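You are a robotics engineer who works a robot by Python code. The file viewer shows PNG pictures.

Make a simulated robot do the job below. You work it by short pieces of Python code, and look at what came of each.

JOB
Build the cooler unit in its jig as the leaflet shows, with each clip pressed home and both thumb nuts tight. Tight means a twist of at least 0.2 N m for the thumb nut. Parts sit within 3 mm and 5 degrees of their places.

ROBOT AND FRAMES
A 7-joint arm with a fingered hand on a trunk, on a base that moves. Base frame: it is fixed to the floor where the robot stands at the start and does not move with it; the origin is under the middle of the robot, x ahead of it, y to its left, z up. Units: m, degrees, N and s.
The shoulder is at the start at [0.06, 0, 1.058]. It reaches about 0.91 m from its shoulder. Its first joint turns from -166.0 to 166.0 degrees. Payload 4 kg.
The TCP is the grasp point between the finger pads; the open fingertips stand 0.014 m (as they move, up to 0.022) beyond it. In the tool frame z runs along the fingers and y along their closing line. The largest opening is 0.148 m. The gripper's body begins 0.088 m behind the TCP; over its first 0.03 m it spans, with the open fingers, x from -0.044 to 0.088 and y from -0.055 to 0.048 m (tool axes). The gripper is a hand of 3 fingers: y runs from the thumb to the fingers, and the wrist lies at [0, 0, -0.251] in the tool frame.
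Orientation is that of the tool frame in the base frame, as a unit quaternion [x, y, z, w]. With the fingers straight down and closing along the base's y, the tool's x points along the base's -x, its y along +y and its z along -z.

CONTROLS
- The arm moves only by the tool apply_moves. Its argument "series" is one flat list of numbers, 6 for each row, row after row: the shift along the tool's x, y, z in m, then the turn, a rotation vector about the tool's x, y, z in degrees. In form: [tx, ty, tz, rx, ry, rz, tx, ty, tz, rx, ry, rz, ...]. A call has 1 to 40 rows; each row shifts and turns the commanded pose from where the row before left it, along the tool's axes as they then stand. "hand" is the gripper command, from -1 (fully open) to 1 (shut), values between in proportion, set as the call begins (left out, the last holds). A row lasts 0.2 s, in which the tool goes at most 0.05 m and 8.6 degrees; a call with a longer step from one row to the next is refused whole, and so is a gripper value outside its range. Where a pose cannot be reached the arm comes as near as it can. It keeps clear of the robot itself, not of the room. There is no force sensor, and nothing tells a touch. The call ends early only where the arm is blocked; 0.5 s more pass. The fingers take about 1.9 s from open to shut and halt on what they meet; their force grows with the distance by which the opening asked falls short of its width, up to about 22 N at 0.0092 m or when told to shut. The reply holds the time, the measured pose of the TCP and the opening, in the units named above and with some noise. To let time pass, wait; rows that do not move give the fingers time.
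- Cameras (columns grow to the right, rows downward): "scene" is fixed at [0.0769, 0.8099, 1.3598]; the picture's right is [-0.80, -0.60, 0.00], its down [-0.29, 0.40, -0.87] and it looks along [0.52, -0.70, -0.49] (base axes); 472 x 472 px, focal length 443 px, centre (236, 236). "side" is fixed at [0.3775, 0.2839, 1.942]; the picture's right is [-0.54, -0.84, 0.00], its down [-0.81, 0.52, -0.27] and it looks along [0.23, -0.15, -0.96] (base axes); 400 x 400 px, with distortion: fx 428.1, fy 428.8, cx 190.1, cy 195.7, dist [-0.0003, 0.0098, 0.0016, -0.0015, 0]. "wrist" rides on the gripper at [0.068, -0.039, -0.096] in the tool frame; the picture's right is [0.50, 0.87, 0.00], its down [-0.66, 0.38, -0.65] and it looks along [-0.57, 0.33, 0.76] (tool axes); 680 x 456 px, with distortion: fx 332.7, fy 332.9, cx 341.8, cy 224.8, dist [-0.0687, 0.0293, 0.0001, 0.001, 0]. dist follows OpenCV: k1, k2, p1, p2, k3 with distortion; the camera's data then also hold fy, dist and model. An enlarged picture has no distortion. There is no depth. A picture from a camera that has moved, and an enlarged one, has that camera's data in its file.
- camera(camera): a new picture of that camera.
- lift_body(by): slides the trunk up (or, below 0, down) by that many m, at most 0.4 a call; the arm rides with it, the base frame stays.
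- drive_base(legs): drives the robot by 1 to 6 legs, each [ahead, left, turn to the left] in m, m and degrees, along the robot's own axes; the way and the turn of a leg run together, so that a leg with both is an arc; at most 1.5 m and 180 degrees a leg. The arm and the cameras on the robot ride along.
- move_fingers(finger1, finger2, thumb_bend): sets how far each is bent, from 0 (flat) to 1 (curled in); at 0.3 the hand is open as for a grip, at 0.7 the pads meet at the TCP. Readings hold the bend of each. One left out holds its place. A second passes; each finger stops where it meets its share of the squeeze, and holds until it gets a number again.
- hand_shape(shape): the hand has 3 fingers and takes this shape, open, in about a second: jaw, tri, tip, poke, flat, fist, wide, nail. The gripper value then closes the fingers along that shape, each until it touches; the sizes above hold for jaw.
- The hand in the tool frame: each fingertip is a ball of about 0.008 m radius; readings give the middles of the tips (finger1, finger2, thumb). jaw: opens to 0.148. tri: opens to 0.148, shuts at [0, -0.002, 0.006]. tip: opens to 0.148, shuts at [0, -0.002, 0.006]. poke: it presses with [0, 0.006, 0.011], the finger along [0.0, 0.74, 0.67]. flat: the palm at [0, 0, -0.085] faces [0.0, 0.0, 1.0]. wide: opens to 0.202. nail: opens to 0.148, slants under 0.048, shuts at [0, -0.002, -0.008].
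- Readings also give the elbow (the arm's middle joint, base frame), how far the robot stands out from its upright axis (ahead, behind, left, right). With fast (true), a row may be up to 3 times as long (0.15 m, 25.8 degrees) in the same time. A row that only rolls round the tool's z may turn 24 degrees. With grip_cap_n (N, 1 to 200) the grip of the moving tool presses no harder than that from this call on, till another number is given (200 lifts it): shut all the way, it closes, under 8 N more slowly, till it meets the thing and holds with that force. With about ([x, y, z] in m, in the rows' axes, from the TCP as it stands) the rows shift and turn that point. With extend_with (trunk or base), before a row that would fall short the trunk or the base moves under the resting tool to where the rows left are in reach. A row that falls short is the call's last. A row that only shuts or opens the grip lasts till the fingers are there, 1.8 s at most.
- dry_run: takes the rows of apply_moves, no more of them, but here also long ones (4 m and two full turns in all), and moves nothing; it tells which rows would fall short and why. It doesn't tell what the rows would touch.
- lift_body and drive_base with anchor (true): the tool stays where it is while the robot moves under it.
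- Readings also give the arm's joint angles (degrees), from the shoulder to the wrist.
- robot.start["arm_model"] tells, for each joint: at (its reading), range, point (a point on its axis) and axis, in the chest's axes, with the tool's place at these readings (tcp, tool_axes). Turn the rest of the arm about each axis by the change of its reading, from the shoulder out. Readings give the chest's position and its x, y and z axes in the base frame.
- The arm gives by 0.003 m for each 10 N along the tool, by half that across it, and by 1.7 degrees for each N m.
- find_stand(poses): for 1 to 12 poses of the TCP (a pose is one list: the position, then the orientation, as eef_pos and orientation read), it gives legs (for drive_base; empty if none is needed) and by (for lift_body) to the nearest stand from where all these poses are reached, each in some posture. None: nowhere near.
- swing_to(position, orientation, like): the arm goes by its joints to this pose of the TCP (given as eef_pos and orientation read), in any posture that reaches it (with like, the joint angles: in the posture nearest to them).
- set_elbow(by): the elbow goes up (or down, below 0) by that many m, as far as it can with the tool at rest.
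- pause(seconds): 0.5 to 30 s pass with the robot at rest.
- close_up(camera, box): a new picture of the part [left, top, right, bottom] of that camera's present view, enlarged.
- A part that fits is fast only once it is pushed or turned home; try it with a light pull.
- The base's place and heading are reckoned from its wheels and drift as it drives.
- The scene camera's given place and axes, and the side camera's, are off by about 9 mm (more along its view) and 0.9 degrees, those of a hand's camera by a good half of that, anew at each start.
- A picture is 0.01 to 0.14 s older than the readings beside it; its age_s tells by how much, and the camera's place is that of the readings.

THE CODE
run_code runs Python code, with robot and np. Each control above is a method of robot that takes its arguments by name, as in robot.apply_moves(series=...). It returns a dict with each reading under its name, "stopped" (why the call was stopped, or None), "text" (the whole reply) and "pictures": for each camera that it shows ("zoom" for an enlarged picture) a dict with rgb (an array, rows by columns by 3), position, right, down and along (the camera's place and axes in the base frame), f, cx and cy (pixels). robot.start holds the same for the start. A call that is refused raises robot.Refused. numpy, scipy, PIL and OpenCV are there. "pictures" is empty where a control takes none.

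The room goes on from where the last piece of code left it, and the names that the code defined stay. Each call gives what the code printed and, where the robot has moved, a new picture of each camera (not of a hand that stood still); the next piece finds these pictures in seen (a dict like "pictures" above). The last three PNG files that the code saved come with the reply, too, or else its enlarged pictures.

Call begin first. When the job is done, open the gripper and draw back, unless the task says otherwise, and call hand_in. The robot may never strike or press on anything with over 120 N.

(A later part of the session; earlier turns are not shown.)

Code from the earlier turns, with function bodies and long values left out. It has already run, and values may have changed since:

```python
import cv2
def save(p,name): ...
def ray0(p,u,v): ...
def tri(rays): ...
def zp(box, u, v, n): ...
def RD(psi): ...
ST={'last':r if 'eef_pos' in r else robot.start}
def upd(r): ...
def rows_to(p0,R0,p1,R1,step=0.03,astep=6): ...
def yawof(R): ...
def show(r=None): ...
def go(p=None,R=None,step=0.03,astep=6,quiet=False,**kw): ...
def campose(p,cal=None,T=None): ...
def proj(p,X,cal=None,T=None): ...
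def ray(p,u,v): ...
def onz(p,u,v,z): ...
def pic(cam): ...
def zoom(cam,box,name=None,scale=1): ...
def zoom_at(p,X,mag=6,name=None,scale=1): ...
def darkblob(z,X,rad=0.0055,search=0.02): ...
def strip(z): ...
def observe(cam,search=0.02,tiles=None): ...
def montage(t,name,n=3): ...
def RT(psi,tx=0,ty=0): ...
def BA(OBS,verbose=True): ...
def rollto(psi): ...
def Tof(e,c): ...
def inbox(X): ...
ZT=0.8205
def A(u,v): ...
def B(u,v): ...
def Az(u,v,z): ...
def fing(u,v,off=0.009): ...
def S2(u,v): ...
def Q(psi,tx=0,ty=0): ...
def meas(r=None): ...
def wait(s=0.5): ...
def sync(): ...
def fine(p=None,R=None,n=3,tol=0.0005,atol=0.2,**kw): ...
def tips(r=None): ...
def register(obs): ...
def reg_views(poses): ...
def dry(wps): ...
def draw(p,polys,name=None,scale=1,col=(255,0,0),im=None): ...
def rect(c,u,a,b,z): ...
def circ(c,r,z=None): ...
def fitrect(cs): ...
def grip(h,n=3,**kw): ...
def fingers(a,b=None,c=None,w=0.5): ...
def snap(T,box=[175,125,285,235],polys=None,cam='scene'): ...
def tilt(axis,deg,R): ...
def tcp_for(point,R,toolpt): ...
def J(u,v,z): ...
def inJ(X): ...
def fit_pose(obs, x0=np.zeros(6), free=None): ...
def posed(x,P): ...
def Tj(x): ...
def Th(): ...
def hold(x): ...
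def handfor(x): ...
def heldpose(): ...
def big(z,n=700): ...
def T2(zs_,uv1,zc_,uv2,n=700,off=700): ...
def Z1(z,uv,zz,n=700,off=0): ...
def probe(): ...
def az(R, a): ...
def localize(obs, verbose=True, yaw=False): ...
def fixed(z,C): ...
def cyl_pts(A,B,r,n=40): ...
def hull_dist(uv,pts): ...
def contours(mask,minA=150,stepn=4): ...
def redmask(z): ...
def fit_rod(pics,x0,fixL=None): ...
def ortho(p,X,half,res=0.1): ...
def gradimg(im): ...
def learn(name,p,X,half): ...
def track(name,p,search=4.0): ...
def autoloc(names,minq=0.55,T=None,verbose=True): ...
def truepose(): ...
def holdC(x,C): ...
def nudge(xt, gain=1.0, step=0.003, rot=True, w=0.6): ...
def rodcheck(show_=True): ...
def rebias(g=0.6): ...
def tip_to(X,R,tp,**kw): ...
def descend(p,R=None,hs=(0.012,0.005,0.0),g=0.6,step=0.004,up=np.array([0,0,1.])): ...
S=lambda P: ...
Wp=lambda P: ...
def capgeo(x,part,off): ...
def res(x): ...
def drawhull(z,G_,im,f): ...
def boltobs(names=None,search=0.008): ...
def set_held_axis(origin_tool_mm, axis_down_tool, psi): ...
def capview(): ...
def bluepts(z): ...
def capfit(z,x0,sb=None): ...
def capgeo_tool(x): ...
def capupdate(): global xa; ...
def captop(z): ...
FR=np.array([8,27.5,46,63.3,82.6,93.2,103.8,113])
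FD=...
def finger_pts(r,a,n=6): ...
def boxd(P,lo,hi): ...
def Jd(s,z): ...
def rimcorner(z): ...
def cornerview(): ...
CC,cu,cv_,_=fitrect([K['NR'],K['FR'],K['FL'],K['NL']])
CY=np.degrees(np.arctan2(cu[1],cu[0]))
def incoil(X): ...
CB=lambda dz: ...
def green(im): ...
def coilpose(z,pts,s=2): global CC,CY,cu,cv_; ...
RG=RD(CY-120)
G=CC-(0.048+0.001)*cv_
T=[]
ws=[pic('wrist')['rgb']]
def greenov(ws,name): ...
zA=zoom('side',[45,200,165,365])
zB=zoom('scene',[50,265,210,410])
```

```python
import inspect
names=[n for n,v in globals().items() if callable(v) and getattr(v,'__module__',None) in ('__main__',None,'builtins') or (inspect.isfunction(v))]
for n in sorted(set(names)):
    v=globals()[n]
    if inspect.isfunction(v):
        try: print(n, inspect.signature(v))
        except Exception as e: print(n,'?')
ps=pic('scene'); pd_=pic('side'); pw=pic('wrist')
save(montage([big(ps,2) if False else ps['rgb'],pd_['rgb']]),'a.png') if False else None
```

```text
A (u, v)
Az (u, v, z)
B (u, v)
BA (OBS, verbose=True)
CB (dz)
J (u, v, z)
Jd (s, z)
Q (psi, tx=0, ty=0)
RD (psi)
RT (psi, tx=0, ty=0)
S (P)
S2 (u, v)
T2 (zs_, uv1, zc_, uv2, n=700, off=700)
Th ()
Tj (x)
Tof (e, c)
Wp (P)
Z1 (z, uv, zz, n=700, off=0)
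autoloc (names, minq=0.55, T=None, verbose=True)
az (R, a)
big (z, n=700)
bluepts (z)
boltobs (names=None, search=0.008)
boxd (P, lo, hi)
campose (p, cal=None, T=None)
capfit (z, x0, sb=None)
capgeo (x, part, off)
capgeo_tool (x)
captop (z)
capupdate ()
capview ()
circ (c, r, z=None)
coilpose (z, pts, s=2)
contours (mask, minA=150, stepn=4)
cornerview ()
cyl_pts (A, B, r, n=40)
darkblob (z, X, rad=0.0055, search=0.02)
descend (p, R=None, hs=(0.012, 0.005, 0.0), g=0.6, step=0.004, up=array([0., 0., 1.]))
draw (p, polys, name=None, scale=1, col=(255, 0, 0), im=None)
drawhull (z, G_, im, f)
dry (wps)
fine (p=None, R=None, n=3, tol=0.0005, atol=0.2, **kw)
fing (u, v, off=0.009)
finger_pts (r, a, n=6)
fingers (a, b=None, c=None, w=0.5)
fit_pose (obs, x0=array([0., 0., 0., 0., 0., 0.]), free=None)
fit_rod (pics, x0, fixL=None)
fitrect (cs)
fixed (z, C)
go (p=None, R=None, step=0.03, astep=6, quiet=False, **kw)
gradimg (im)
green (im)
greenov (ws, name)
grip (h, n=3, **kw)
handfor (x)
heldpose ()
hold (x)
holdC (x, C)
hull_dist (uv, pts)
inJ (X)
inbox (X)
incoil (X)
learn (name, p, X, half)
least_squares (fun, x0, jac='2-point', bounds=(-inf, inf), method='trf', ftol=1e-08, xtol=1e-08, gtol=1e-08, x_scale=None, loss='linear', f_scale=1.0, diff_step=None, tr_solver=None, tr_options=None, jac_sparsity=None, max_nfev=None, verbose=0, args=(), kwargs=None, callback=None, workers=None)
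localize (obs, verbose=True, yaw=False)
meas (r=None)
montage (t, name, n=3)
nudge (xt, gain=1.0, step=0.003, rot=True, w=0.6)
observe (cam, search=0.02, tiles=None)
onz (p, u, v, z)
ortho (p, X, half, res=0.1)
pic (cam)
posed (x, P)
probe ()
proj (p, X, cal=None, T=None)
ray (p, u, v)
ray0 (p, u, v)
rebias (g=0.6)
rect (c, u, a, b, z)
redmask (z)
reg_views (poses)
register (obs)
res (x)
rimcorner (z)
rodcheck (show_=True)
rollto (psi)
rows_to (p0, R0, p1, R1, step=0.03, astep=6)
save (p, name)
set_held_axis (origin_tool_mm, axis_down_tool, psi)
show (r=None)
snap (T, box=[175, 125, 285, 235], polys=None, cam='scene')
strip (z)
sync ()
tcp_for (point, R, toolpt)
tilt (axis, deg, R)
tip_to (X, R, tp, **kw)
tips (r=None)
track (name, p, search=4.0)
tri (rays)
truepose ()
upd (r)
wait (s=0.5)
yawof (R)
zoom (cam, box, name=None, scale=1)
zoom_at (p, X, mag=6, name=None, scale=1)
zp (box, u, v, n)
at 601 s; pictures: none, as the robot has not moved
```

```python
import dis
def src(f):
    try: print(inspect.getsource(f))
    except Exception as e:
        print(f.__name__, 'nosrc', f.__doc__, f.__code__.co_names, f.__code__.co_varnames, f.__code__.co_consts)
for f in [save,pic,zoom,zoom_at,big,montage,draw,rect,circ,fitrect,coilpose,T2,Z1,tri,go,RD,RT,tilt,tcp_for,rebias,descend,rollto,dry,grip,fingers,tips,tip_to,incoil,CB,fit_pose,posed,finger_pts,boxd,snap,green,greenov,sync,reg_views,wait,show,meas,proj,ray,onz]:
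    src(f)
```

```text
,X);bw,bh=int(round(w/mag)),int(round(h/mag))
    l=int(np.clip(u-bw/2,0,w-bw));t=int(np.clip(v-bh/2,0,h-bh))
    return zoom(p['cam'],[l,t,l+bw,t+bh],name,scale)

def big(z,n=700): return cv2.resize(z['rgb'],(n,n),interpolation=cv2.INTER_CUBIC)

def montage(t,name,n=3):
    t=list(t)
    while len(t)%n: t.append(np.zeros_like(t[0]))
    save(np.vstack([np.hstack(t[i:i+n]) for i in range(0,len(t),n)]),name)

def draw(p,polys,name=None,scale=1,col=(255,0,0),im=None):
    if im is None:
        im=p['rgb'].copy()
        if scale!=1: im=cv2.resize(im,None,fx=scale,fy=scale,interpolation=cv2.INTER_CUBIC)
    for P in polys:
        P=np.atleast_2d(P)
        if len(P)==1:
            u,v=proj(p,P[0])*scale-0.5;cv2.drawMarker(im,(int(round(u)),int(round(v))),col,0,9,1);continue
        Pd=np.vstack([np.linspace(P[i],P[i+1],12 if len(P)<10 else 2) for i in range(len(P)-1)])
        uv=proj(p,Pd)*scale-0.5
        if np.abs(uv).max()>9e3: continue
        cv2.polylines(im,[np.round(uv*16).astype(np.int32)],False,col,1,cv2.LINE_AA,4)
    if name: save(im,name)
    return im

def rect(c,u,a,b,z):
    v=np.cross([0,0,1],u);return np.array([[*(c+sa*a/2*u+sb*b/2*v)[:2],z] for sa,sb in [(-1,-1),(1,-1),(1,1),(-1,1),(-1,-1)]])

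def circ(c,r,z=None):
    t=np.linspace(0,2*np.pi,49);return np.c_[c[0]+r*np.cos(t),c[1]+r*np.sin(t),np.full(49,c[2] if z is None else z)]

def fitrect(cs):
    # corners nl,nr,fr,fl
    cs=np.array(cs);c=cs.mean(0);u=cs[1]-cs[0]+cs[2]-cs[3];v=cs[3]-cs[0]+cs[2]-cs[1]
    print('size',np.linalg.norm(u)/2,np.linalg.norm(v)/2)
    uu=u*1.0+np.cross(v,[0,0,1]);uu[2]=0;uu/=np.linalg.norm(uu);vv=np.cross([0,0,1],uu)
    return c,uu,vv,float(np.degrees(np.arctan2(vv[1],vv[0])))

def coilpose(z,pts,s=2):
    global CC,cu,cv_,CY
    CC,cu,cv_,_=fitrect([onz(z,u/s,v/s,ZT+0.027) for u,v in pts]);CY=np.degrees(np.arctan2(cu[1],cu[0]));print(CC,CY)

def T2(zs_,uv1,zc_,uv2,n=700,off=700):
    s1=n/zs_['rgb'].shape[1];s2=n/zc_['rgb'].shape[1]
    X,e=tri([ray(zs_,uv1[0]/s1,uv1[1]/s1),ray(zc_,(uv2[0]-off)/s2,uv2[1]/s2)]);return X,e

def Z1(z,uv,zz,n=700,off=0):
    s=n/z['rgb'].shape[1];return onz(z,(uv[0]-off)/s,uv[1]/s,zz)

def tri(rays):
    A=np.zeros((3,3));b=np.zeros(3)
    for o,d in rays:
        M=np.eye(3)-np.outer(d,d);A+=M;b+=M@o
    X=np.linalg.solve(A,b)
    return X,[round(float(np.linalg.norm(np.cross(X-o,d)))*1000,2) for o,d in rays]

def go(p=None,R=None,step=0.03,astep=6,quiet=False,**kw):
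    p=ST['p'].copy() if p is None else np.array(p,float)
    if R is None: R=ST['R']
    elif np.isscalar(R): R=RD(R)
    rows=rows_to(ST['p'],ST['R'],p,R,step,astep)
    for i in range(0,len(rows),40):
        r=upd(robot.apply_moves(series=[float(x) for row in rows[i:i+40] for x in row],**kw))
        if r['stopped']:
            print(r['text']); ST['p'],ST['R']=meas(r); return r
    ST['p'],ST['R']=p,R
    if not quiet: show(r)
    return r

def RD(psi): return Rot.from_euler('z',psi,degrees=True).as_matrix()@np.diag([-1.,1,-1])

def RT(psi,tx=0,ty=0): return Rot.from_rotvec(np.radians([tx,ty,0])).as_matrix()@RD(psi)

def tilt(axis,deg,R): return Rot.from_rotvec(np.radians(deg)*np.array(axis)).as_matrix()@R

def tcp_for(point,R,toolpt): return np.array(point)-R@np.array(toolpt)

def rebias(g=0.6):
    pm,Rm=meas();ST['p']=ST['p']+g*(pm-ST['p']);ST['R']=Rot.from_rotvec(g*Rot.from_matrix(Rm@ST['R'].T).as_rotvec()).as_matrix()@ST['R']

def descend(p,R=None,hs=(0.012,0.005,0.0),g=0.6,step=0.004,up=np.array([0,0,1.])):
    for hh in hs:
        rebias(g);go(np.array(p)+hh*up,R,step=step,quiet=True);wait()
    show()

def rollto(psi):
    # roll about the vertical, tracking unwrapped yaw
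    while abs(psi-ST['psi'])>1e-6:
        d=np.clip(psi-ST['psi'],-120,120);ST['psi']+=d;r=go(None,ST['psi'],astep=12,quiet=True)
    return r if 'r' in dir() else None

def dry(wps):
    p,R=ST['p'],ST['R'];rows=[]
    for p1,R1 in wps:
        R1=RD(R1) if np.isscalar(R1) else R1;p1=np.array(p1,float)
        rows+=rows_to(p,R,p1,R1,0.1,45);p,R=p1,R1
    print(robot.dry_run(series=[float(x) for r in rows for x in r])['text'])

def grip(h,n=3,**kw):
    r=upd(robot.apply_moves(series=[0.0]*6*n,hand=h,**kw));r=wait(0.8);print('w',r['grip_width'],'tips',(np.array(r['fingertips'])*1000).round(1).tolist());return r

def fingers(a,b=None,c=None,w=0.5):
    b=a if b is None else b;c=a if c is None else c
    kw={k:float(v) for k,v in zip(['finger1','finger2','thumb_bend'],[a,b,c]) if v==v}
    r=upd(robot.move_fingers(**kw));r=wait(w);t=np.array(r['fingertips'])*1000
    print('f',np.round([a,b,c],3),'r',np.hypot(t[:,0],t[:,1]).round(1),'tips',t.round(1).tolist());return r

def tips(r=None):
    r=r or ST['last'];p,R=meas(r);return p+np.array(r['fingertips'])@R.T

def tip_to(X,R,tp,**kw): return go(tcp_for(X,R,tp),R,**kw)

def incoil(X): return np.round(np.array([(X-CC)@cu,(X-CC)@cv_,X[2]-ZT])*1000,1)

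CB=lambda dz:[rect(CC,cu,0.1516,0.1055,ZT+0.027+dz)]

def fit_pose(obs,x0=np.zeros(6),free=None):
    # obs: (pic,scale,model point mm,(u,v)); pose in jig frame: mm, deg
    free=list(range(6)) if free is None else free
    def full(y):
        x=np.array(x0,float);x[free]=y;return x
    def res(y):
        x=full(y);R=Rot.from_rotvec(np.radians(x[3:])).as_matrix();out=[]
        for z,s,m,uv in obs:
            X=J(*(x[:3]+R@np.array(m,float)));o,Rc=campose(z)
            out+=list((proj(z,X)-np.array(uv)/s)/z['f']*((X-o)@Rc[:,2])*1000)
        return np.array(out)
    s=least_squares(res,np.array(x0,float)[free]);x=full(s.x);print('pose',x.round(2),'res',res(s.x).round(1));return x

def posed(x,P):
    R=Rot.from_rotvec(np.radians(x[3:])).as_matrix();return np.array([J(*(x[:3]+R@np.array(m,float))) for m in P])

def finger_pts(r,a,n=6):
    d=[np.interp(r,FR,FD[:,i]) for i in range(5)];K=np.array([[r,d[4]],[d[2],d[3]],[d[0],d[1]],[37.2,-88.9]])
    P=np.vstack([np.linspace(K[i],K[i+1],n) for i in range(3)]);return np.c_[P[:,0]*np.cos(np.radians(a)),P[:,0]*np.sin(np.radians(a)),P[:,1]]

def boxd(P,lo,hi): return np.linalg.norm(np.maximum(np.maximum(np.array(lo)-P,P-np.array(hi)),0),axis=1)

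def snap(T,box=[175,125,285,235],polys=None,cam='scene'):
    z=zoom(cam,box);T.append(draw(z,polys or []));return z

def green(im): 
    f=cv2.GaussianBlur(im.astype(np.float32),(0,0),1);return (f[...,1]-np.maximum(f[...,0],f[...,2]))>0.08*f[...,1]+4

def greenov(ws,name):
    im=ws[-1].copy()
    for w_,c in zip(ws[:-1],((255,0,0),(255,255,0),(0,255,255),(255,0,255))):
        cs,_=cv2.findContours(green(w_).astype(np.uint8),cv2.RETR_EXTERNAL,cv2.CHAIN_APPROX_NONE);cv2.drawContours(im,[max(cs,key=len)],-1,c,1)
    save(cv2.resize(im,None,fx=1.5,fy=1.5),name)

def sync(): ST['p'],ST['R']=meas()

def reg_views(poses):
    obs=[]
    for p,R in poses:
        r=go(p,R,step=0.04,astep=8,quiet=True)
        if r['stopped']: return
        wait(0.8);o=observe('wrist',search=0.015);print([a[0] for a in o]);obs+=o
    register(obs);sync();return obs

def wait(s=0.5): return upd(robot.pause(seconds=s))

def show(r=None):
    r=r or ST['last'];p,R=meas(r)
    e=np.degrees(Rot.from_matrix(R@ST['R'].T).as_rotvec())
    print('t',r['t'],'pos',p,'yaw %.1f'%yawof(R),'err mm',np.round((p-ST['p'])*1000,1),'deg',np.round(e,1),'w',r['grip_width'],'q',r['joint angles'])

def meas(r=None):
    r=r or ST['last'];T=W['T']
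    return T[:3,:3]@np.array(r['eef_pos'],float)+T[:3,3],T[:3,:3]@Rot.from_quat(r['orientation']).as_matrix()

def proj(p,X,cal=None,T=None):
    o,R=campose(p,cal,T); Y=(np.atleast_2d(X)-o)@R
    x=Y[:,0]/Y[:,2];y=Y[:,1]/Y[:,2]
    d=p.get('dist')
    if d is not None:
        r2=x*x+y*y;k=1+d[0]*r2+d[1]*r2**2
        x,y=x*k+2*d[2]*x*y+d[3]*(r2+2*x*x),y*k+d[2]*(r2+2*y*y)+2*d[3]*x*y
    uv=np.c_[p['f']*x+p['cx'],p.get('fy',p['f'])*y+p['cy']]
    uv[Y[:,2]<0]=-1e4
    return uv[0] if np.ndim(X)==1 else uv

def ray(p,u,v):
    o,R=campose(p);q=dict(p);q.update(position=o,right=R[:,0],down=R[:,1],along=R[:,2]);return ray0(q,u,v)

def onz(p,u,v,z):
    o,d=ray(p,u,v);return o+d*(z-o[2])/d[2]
at 601 s; pictures: none, as the robot has not moved
```

```python
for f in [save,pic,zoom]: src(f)
ps=pic('scene'); pd_=pic('side'); pw=pic('wrist')
save(np.hstack([cv2.resize(ps['rgb'],(800,800),interpolation=cv2.INTER_CUBIC),cv2.resize(pd_['rgb'],(800,800),interpolation=cv2.INTER_CUBIC)]),'a.png')
save(cv2.resize(pw['rgb'],None,fx=1.5,fy=1.5),'b.png')
pts={'FL':((237,359),(908,318)),'FR':((392,261),(1112,183)),'NL':((366,586),(1195,495)),'NR':((523,482),(1388,326))}
Cn={k:T2(zA,v[0],zB,v[1]) for k,v in pts.items()}
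for k,v in Cn.items(): print(k,v)
CC,cu,cv_,_=fitrect([Cn[k][0] for k in ('NR','FR','FL','NL')]);CY=np.degrees(np.arctan2(cu[1],cu[0]));print(CC,cu,CY)
save(np.hstack([draw(zA,CB(0),scale=700/zA['rgb'].shape[1]),draw(zB,CB(0),scale=700/zB['rgb'].shape[1])]),'c.png')
```

```text
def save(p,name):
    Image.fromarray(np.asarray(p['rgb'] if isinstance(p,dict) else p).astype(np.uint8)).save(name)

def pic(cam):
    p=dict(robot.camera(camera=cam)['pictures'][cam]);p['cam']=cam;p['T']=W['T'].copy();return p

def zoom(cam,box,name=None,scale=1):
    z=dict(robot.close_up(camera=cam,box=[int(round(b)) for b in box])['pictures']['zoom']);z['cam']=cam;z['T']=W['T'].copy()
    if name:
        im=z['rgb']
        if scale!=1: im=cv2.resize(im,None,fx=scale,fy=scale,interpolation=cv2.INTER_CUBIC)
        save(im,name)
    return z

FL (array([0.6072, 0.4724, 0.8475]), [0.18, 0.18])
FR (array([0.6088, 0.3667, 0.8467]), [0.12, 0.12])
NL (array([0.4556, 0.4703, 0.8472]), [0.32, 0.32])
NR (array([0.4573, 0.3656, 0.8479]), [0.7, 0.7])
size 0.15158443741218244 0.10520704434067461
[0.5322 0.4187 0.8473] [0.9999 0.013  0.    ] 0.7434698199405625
at 601 s; pictures: a.png, b.png, c.png
```

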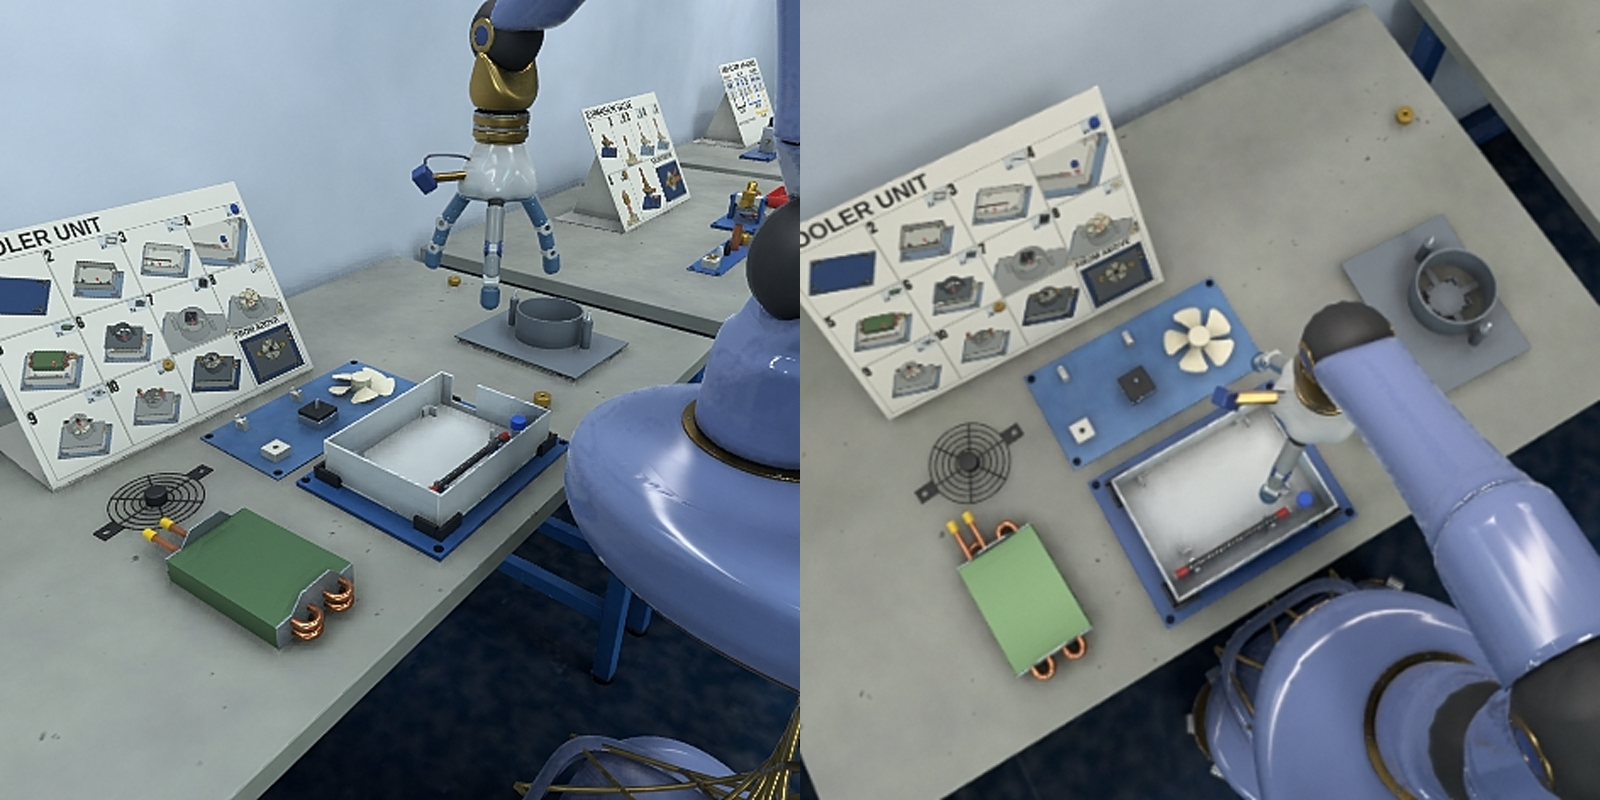

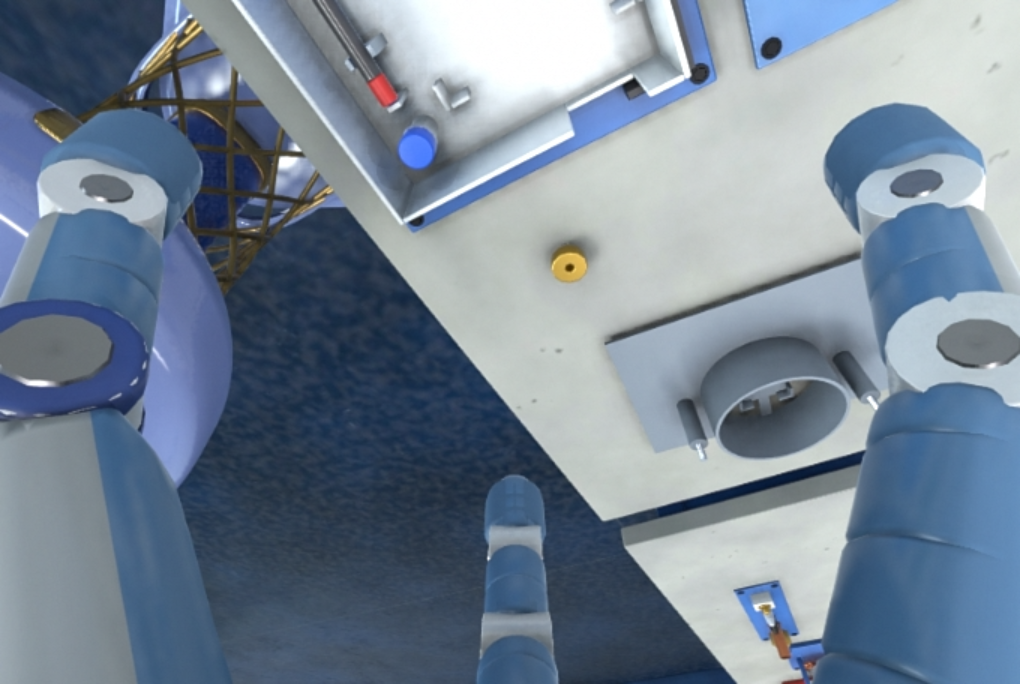

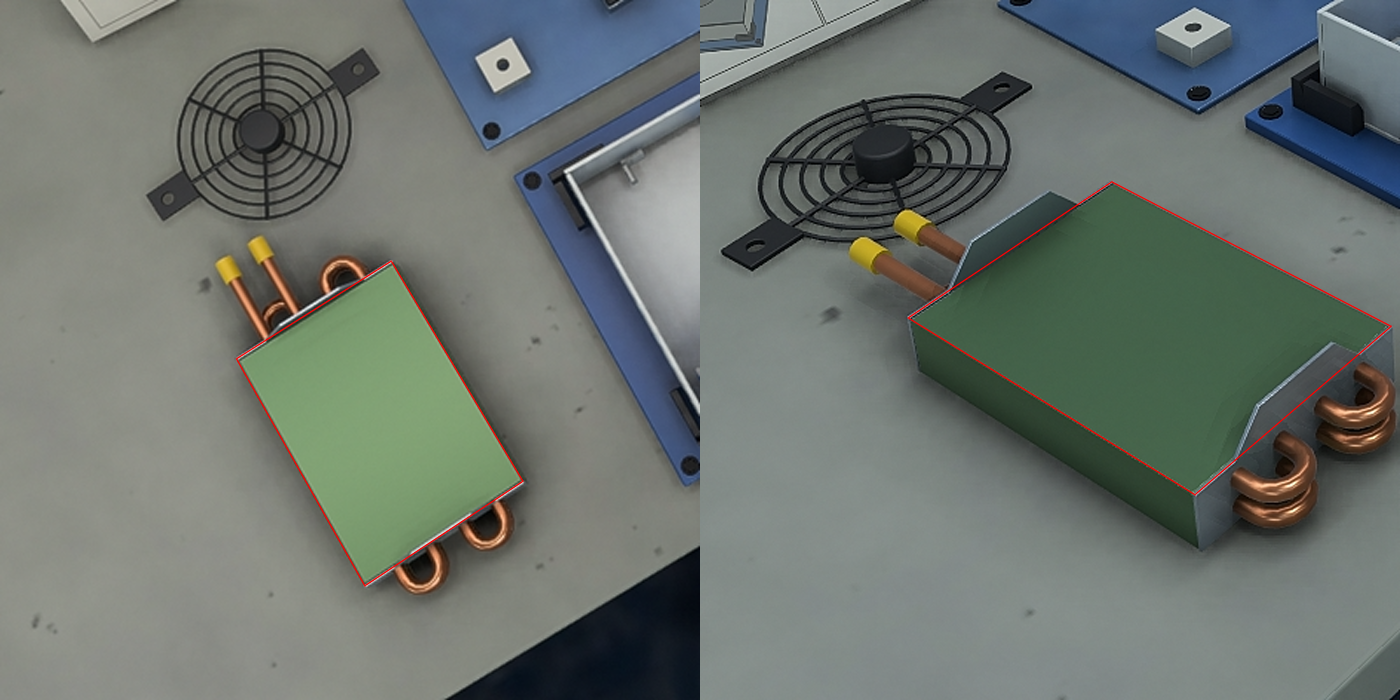

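```python
am=robot.start['arm_model']
print([j['range'] for j in am['joints']] if isinstance(am,dict) and 'joints' in am else am)
sync();show()
print(FR,FD)
dry([([0.535,0.445,1.0],-179.3),([0.535,0.445,0.85],-179.3),([0.535,0.445,0.97],-179.3),([0.55,0.30,0.97],-230),([0.55,0.135,0.97],-255),([0.55,0.135,0.97],-280),([0.55,0.135,0.88],-280)])
```

```text
{'at': [22.4, -9.92, -11.55, 118.69, -2.1, 71.04, -123.11], 'range': [[-164.0, 164.0], [-84.0, 118.0], [-147.0, 147.0], [2.0, 147.0], [-164.0, 164.0], [-115.0, 115.0], [-172.0, 172.0]], 'point': [[0.06, 0.0, -0.1617], [0.06, 0.0, 0.0002], [0.0439, 0.0066, 0.0997], [0.0362, 0.0019, 0.3379], [0.1274, -0.0592, 0.3388], [0.3016, -0.1728, 0.2674], [0.3016, -0.1728, 0.1974]], 'axis': [[0.0, 0.0, -1.0], [0.3811, 0.9245, 0.0], [-0.1593, 0.0656, 0.9851], [0.5558, 0.8306, 0.0345], [0.7922, -0.5166, -0.3249], [0.5462, 0.8377, -0.0001], [-0.0001, -0.0001, -1.0]], 'slides': [False, False, False, False, False, False, False], 'tcp': [0.3016, -0.1728, 0.0167], 'tool_axes': [[-1.0, -0.0001, 0.0001], [-0.0001, 1.0, -0.0001], [-0.0001, -0.0001, -1.0]]}
t 601.0 pos [0.5013 0.051  1.0471] yaw -150.1 err mm [0. 0. 0.] deg [0. 0. 0.] w 0.147 q [-31.7, 7.3, -42.7, 123.7, 6.6, 51.1, 45.4]
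[  8.   27.5  46.   63.3  82.6  93.2 103.8 113. ] [[ 40.7 -39.4  24.8  -9.4   6. ]
 [ 54.1 -41.9  42.8 -10.1   6. ]
 [ 63.6 -46.   58.5 -12.6   6. ]
 [ 68.1 -49.4  70.6 -15.7   6. ]
 [ 69.2 -50.9  78.2 -17.    6. ]
 [ 70.6 -51.3  86.8 -21.8   0. ]
 [ 74.2 -54.7  93.4 -27.3  -6.5]
 [ 74.7 -55.2  98.  -30.8 -14.3]]
every row is in reach
fingertips at the last pose, as now bent (base frame): [[0.495, 0.071, 0.876], [0.519, 0.211, 0.876], [0.628, 0.12, 0.876]]
at 601 s; pictures: scene, wrist, side
```

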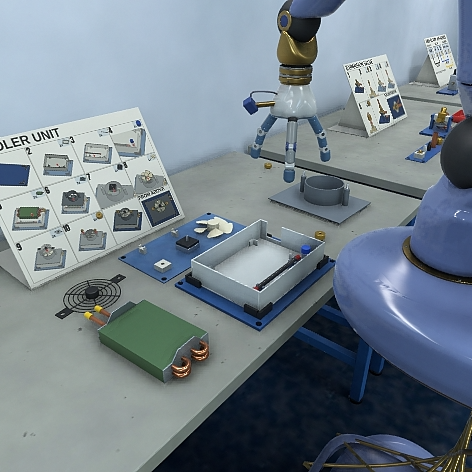

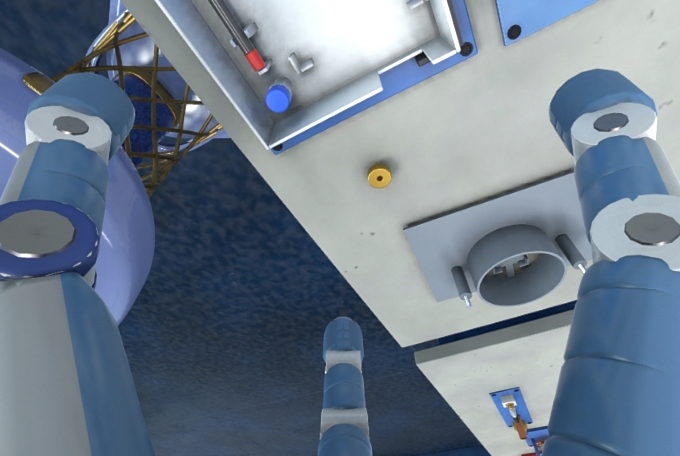

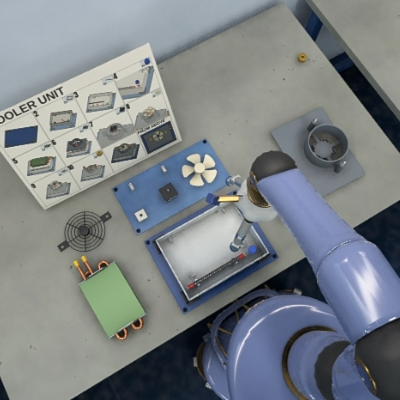

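```python
go([0.54,0.135,1.05],-200,astep=8)
go([0.54,0.135,1.05],-250,astep=8)
go([0.54,0.135,1.03],-280,astep=6);wait();show();print(ST['last']['elbow'] if 'elbow' in ST['last'] else ST['last'].keys())
Rp=tilt([-1,0,0],10,RD(-280))   # right (-y) end up
print(Rp@np.array([1,0,0]),Rp@np.array([0,-1,0]))
dry([([0.54,0.135,1.0],Rp),([0.54,0.135,0.88],Rp)])
```

```text
t 602.8 pos [0.5376 0.1353 1.0509] yaw 160.0 err mm [-2.4  0.3  0.9] deg [-0.3  0.1 -0. ] w 0.147 q [-47.2, 14.8, -47.6, 116.3, 13.0, 54.4, 103.4]
t 604.6 pos [0.539  0.133  1.0518] yaw 110.2 err mm [-1.  -2.   1.8] deg [-0.   0.2  0.2] w 0.147 q [-55.2, 18.4, -58.7, 115.8, 19.0, 56.1, 147.3]
t 606.0 pos [0.5385 0.1335 1.0316] yaw 80.0 err mm [-1.5 -1.5  1.6] deg [0.2 0.3 0. ] w 0.147 q [-60.9, 26.5, -68.4, 117.8, 30.2, 56.0, 167.2]
t 606.5 pos [0.539  0.1328 1.0328] yaw 80.0 err mm [-1.  -2.2  2.8] deg [0.1 0.2 0. ] w 0.147 q [-61.0, 26.4, -68.4, 117.6, 30.1, 56.2, 167.2]
[0.2675, 0.2266, 1.4373]
[-0.1736 -0.9698  0.171 ] [ 0.9848 -0.171   0.0302]
every row is in reach
fingertips at the last pose, as now bent (base frame): [[0.485, 0.071, 0.887], [0.509, 0.209, 0.863], [0.618, 0.119, 0.879]]
at 606 s; pictures: scene, wrist, side
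```

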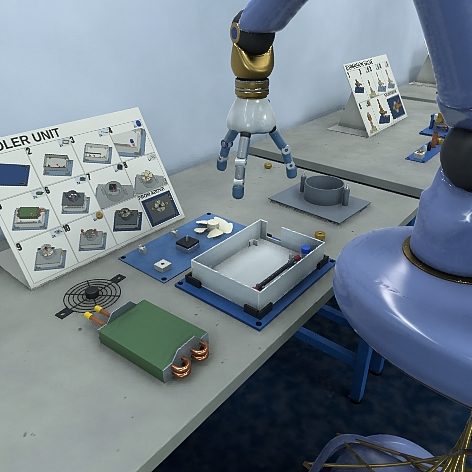

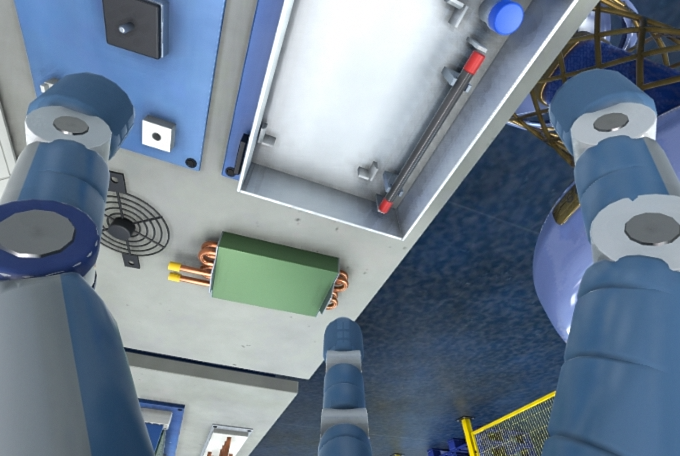

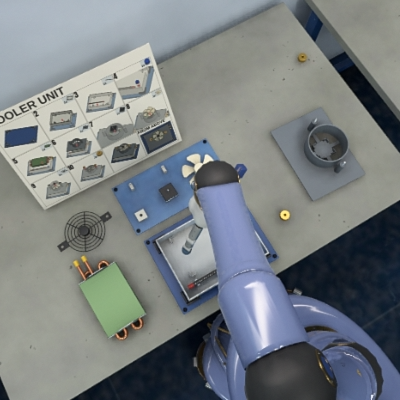

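```python
go([0.54,0.25,1.03],-230,astep=8,quiet=True)
PSI=CY-180
pg=CC+0.004*cu-0.02525*cv_;pg[2]=ZT+0.026
go(pg+[0,0,0.10],PSI,astep=8)
r=upd(robot.hand_shape(shape='wide'));grip(-0.66)
go(pg+[0,0,0.03],PSI,step=0.015);wait();show()
print([incoil(t) for t in tips()])
pw=pic('wrist');draw(pw,CB(0),'a.png',scale=1.5)
zs=zoom('scene',[70,255,230,415]);draw(zs,CB(0)+[t for t in tips()],'b.png',scale=1.5)
```

```text
t 610.4 pos [0.5326 0.3933 0.9491] yaw -179.1 err mm [-4.  -0.3  2.6] deg [-0.3  0.1  0.2] w 0.147 q [-63.1, 38.9, -34.1, 100.3, 27.4, 49.7, 106.1]
w 0.1678 tips [[78.9, 46.4, -0.7], [-79.0, 46.2, 0.2], [-0.7, -91.9, 0.2]]
t 615.0 pos [0.5327 0.3924 0.8781] yaw -179.2 err mm [-3.9 -1.2  1.6] deg [-0.2  0.2  0.1] w 0.1678 q [-60.5, 46.6, -30.5, 101.5, 33.7, 41.7, 101.5]
t 615.5 pos [0.5325 0.3925 0.8785] yaw -179.2 err mm [-4.1 -1.1  2. ] deg [-0.1  0.1  0.1] w 0.1678 q [-60.5, 46.5, -30.4, 101.5, 33.7, 41.6, 101.5]
[array([ 78.9, -72.6,  58.7]), array([-79. , -72.6,  58.1]), array([-0.9, 65.6, 57.6])]
at 616 s; pictures: scene, wrist, side, a.png, b.png
```

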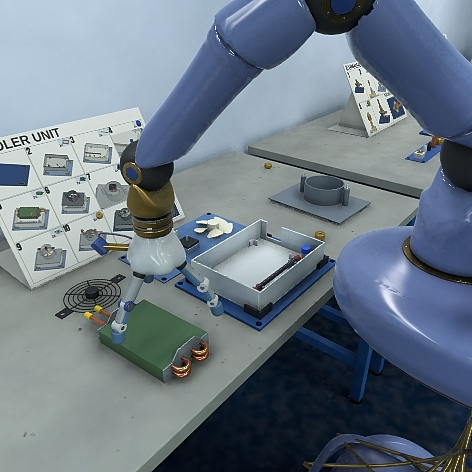

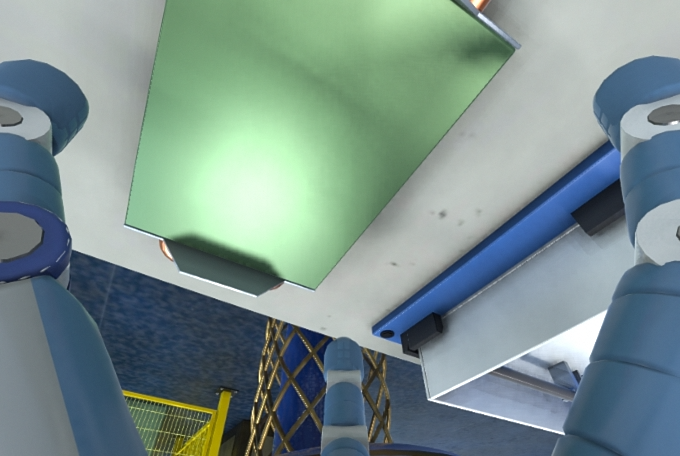

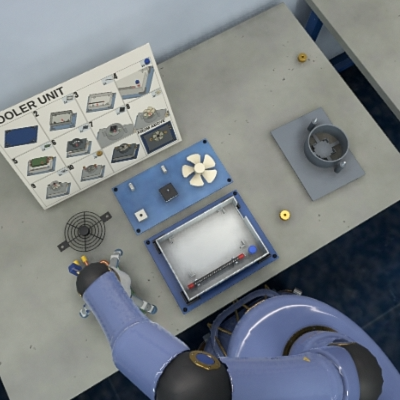

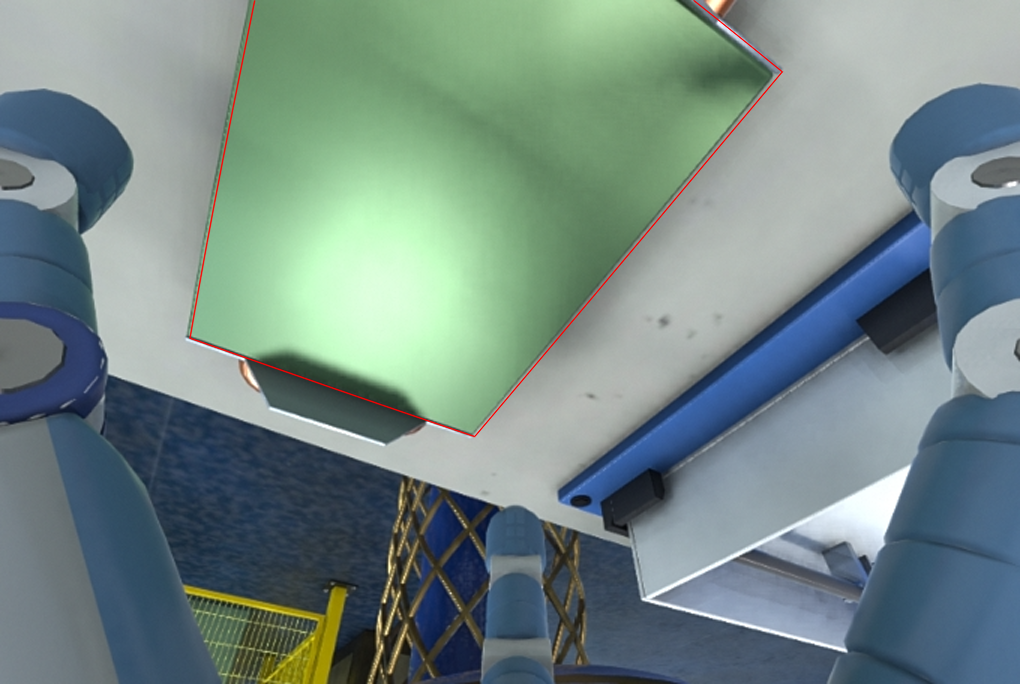

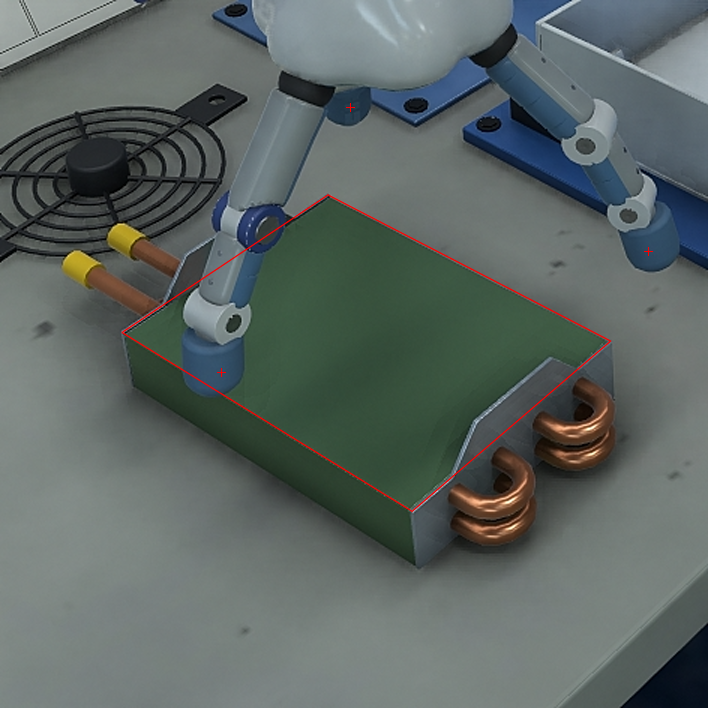

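```python
descend(pg,RD(PSI),hs=(0.018,0.008,0.0),g=0.7)
print([incoil(t) for t in tips()])
T=[];snap(T,[70,255,230,415],CB(0))
r=grip(1,3,grip_cap_n=5);print([incoil(t) for t in tips()]);snap(T,[70,255,230,415],CB(0))
wait(1.5);print([incoil(t) for t in tips()],np.array(ST['last']['fingertips'])*1000)
montage(T,'a.png',2)
pw=pic('wrist');draw(pw,CB(0),'b.png',scale=1.5)
```

```text
t 620.0 pos [0.5374 0.3932 0.8455] yaw -179.2 err mm [ 0.8 -0.4 -1. ] deg [ 0.1 -0.2  0.1] w 0.1678 q [-58.3, 50.3, -27.8, 100.7, 35.9, 37.8, 99.6]
[array([ 83.8, -72. ,  25.9]), array([-74.1, -71.9,  24.4]), array([ 4. , 66.3, 25. ])]
w 0.1189 tips [[52.1, 33.3, 6.0], [-51.6, 33.3, 6.0], [-0.2, -84.6, 2.5]]
[array([ 56.3, -59.1,  19.9]), array([-47.4, -59.3,  19.5]), array([ 3.9, 58.7, 23.7])]
[array([ 56.3, -59.3,  19.8]), array([-47.4, -59.5,  19.4]), array([ 3.9, 58.5, 23.6])] [[ 52.1  33.3   6. ]
 [-51.6  33.3   6. ]
 [ -0.2 -84.6   2.5]]
at 625 s; pictures: scene, wrist, side, a.png, b.png
```

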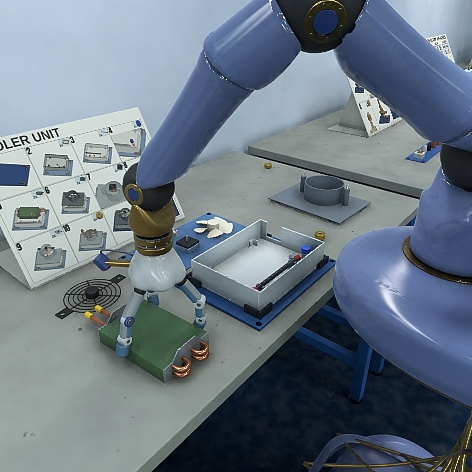

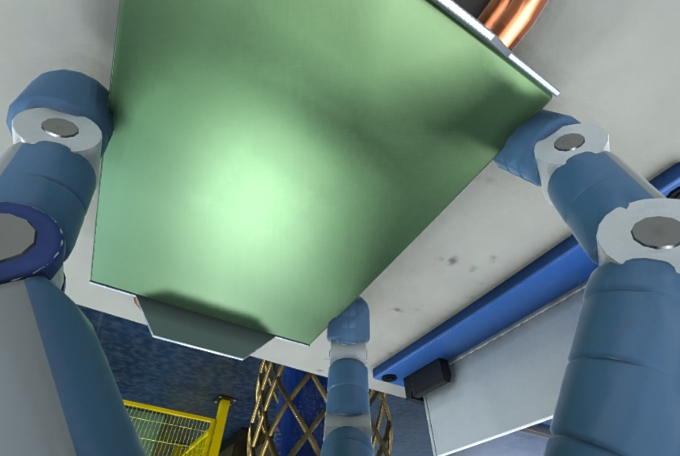

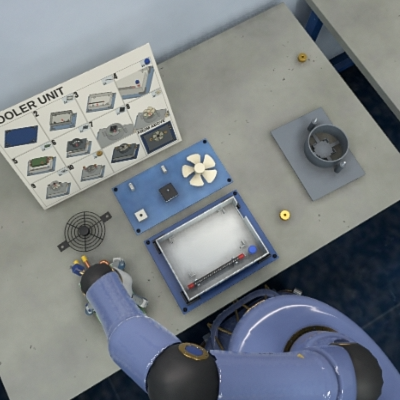

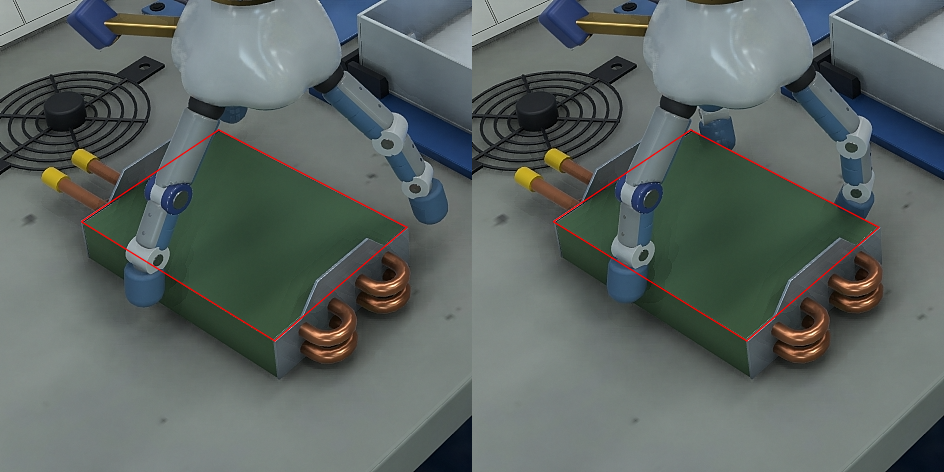

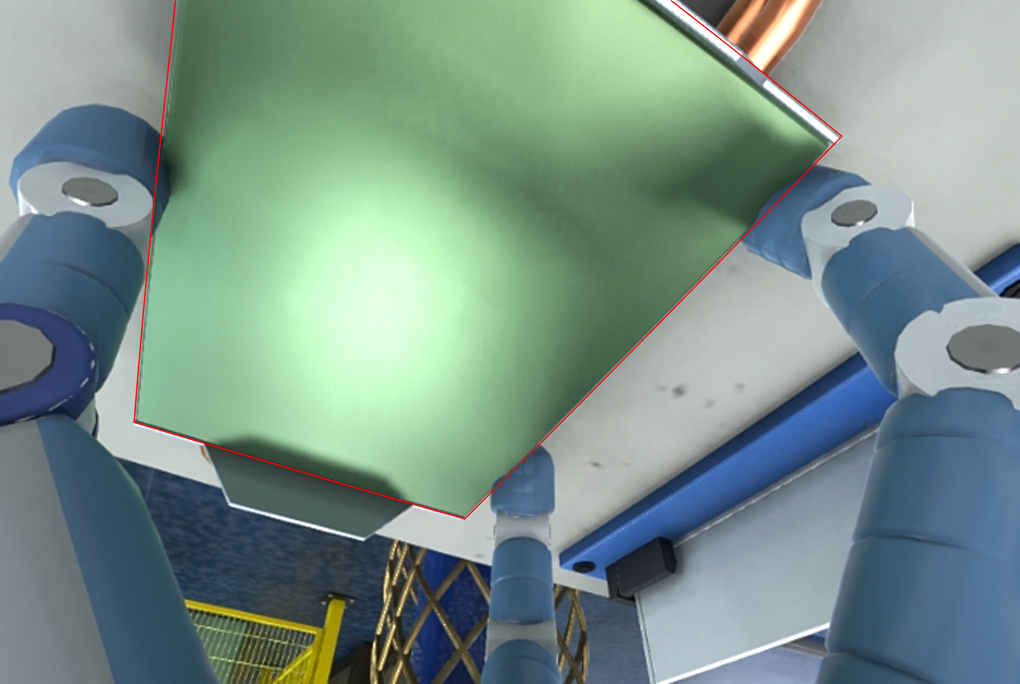

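```python
T=[];bx=[70,255,230,415]
r=grip(1,3,grip_cap_n=12);print([incoil(t) for t in tips()])
r=grip(1,3,grip_cap_n=200);print([incoil(t) for t in tips()]);snap(T,bx,CB(0))
w0=pic('wrist')['rgb'];p0,R0=meas()
go(ST['p']+[0,0,0.010],step=0.003);wait();print(np.array(ST['last']['fingertips'])*1000)
dz=meas()[0][2]-p0[2];snap(T,bx,CB(dz))
w1=pic('wrist')['rgb']
montage(T,'a.png',2);greenov([w0,w1],'b.png')
```

```text
w 0.1148 tips [[48.8, 32.2, 7.0], [-47.8, 31.3, 5.4], [0.7, -85.6, 3.2]]
[array([ 53.3, -59.2,  19.2]), array([-43.3, -58.5,  20.4]), array([ 5. , 58.5, 23.3])]
w 0.1061 tips [[45.3, 29.2, 6.1], [-43.7, 29.2, 6.5], [-0.4, -88.3, 1.5]]
[array([ 50.6, -55.9,  18.2]), array([-38.4, -56. ,  17.8]), array([ 4.7, 61.6, 23.3])]
t 629.9 pos [0.537  0.3929 0.8555] yaw -179.1 err mm [ 0.4 -0.7 -1. ] deg [-0.   0.1  0.2] w 0.1055 q [-58.7, 49.5, -28.6, 100.4, 35.1, 39.5, 100.3]
[[ 45.7  26.6   5.8]
 [-41.6  29.8   6.4]
 [ -0.4 -88.3   1.5]]
at 630 s; pictures: scene, wrist, side, a.png, b.png
```

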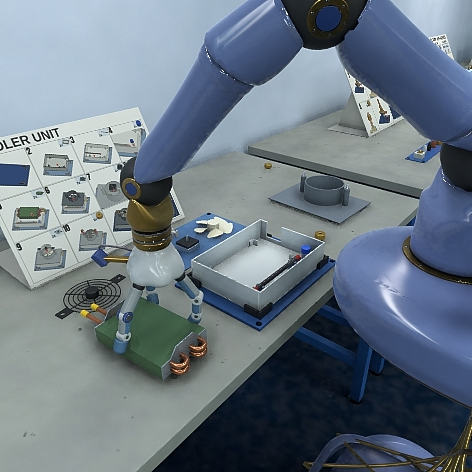

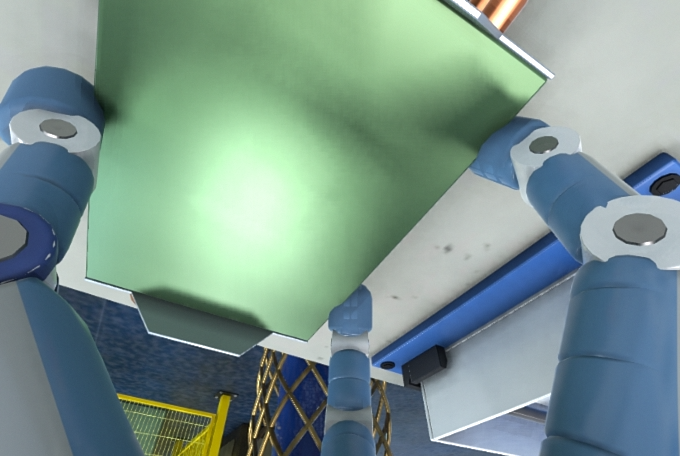

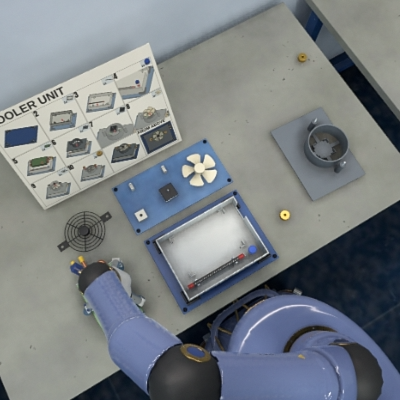

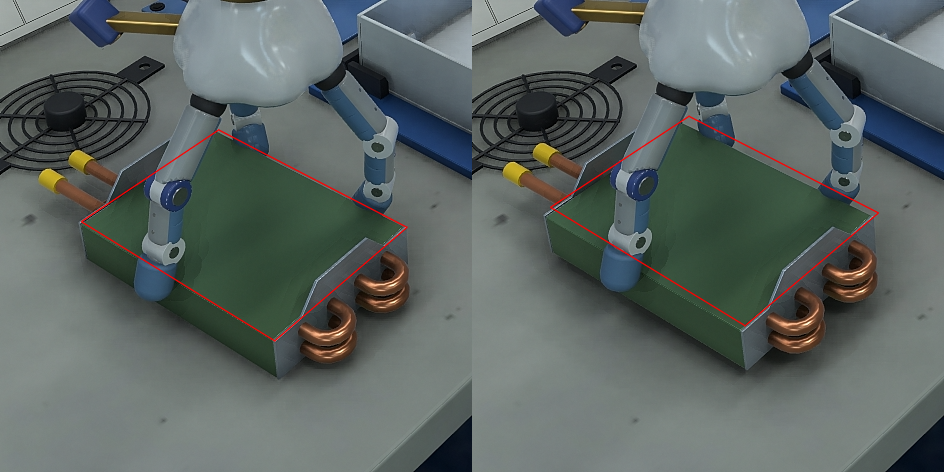

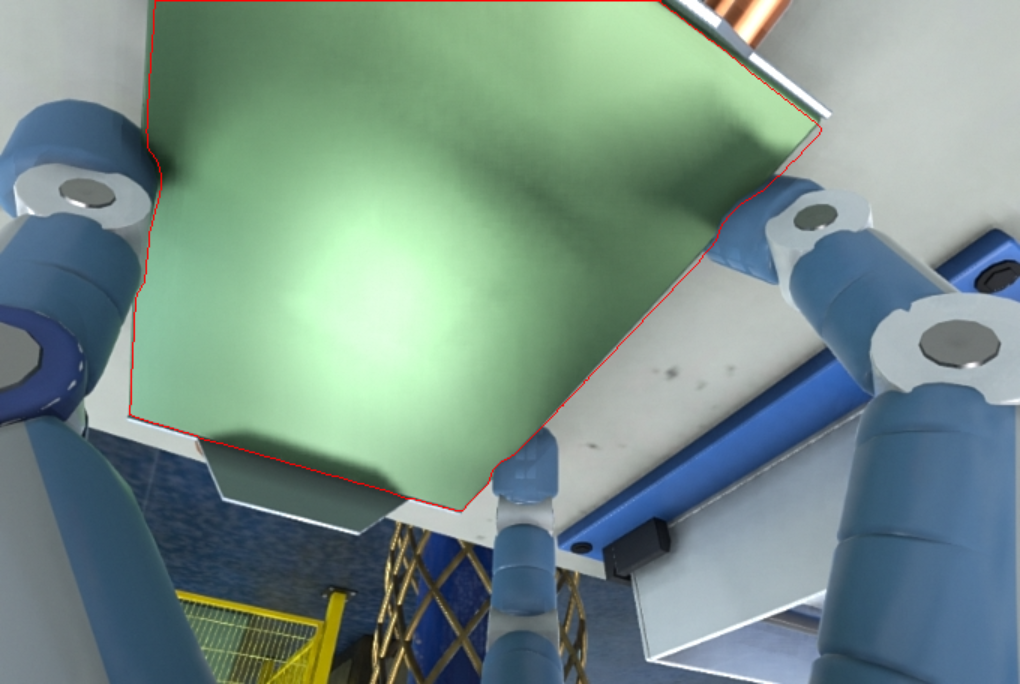

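```python
ws=[w1]
for i in range(3):
    r=wait(3);print((np.array(r['fingertips'])*1000).round(1).tolist());ws.append(pic('wrist')['rgb'])
greenov(ws,'b.png')
zs=zoom('scene',[85,280,215,410]);save(big(zs,900),'a.png')
pwh=pic('wrist');save(cv2.resize(pwh['rgb'],None,fx=2,fy=2,interpolation=cv2.INTER_CUBIC),'c.png')
```

```text
[[45.9, 28.4, 6.1], [-41.6, 29.8, 6.4], [-0.4, -88.3, 1.5]]
[[45.9, 28.4, 6.1], [-41.6, 29.8, 6.4], [-0.4, -88.3, 1.5]]
[[45.9, 28.4, 6.1], [-41.6, 29.8, 6.4], [-0.4, -88.3, 1.5]]
at 639 s; pictures: scene, wrist, side, b.png, a.png, c.png
```

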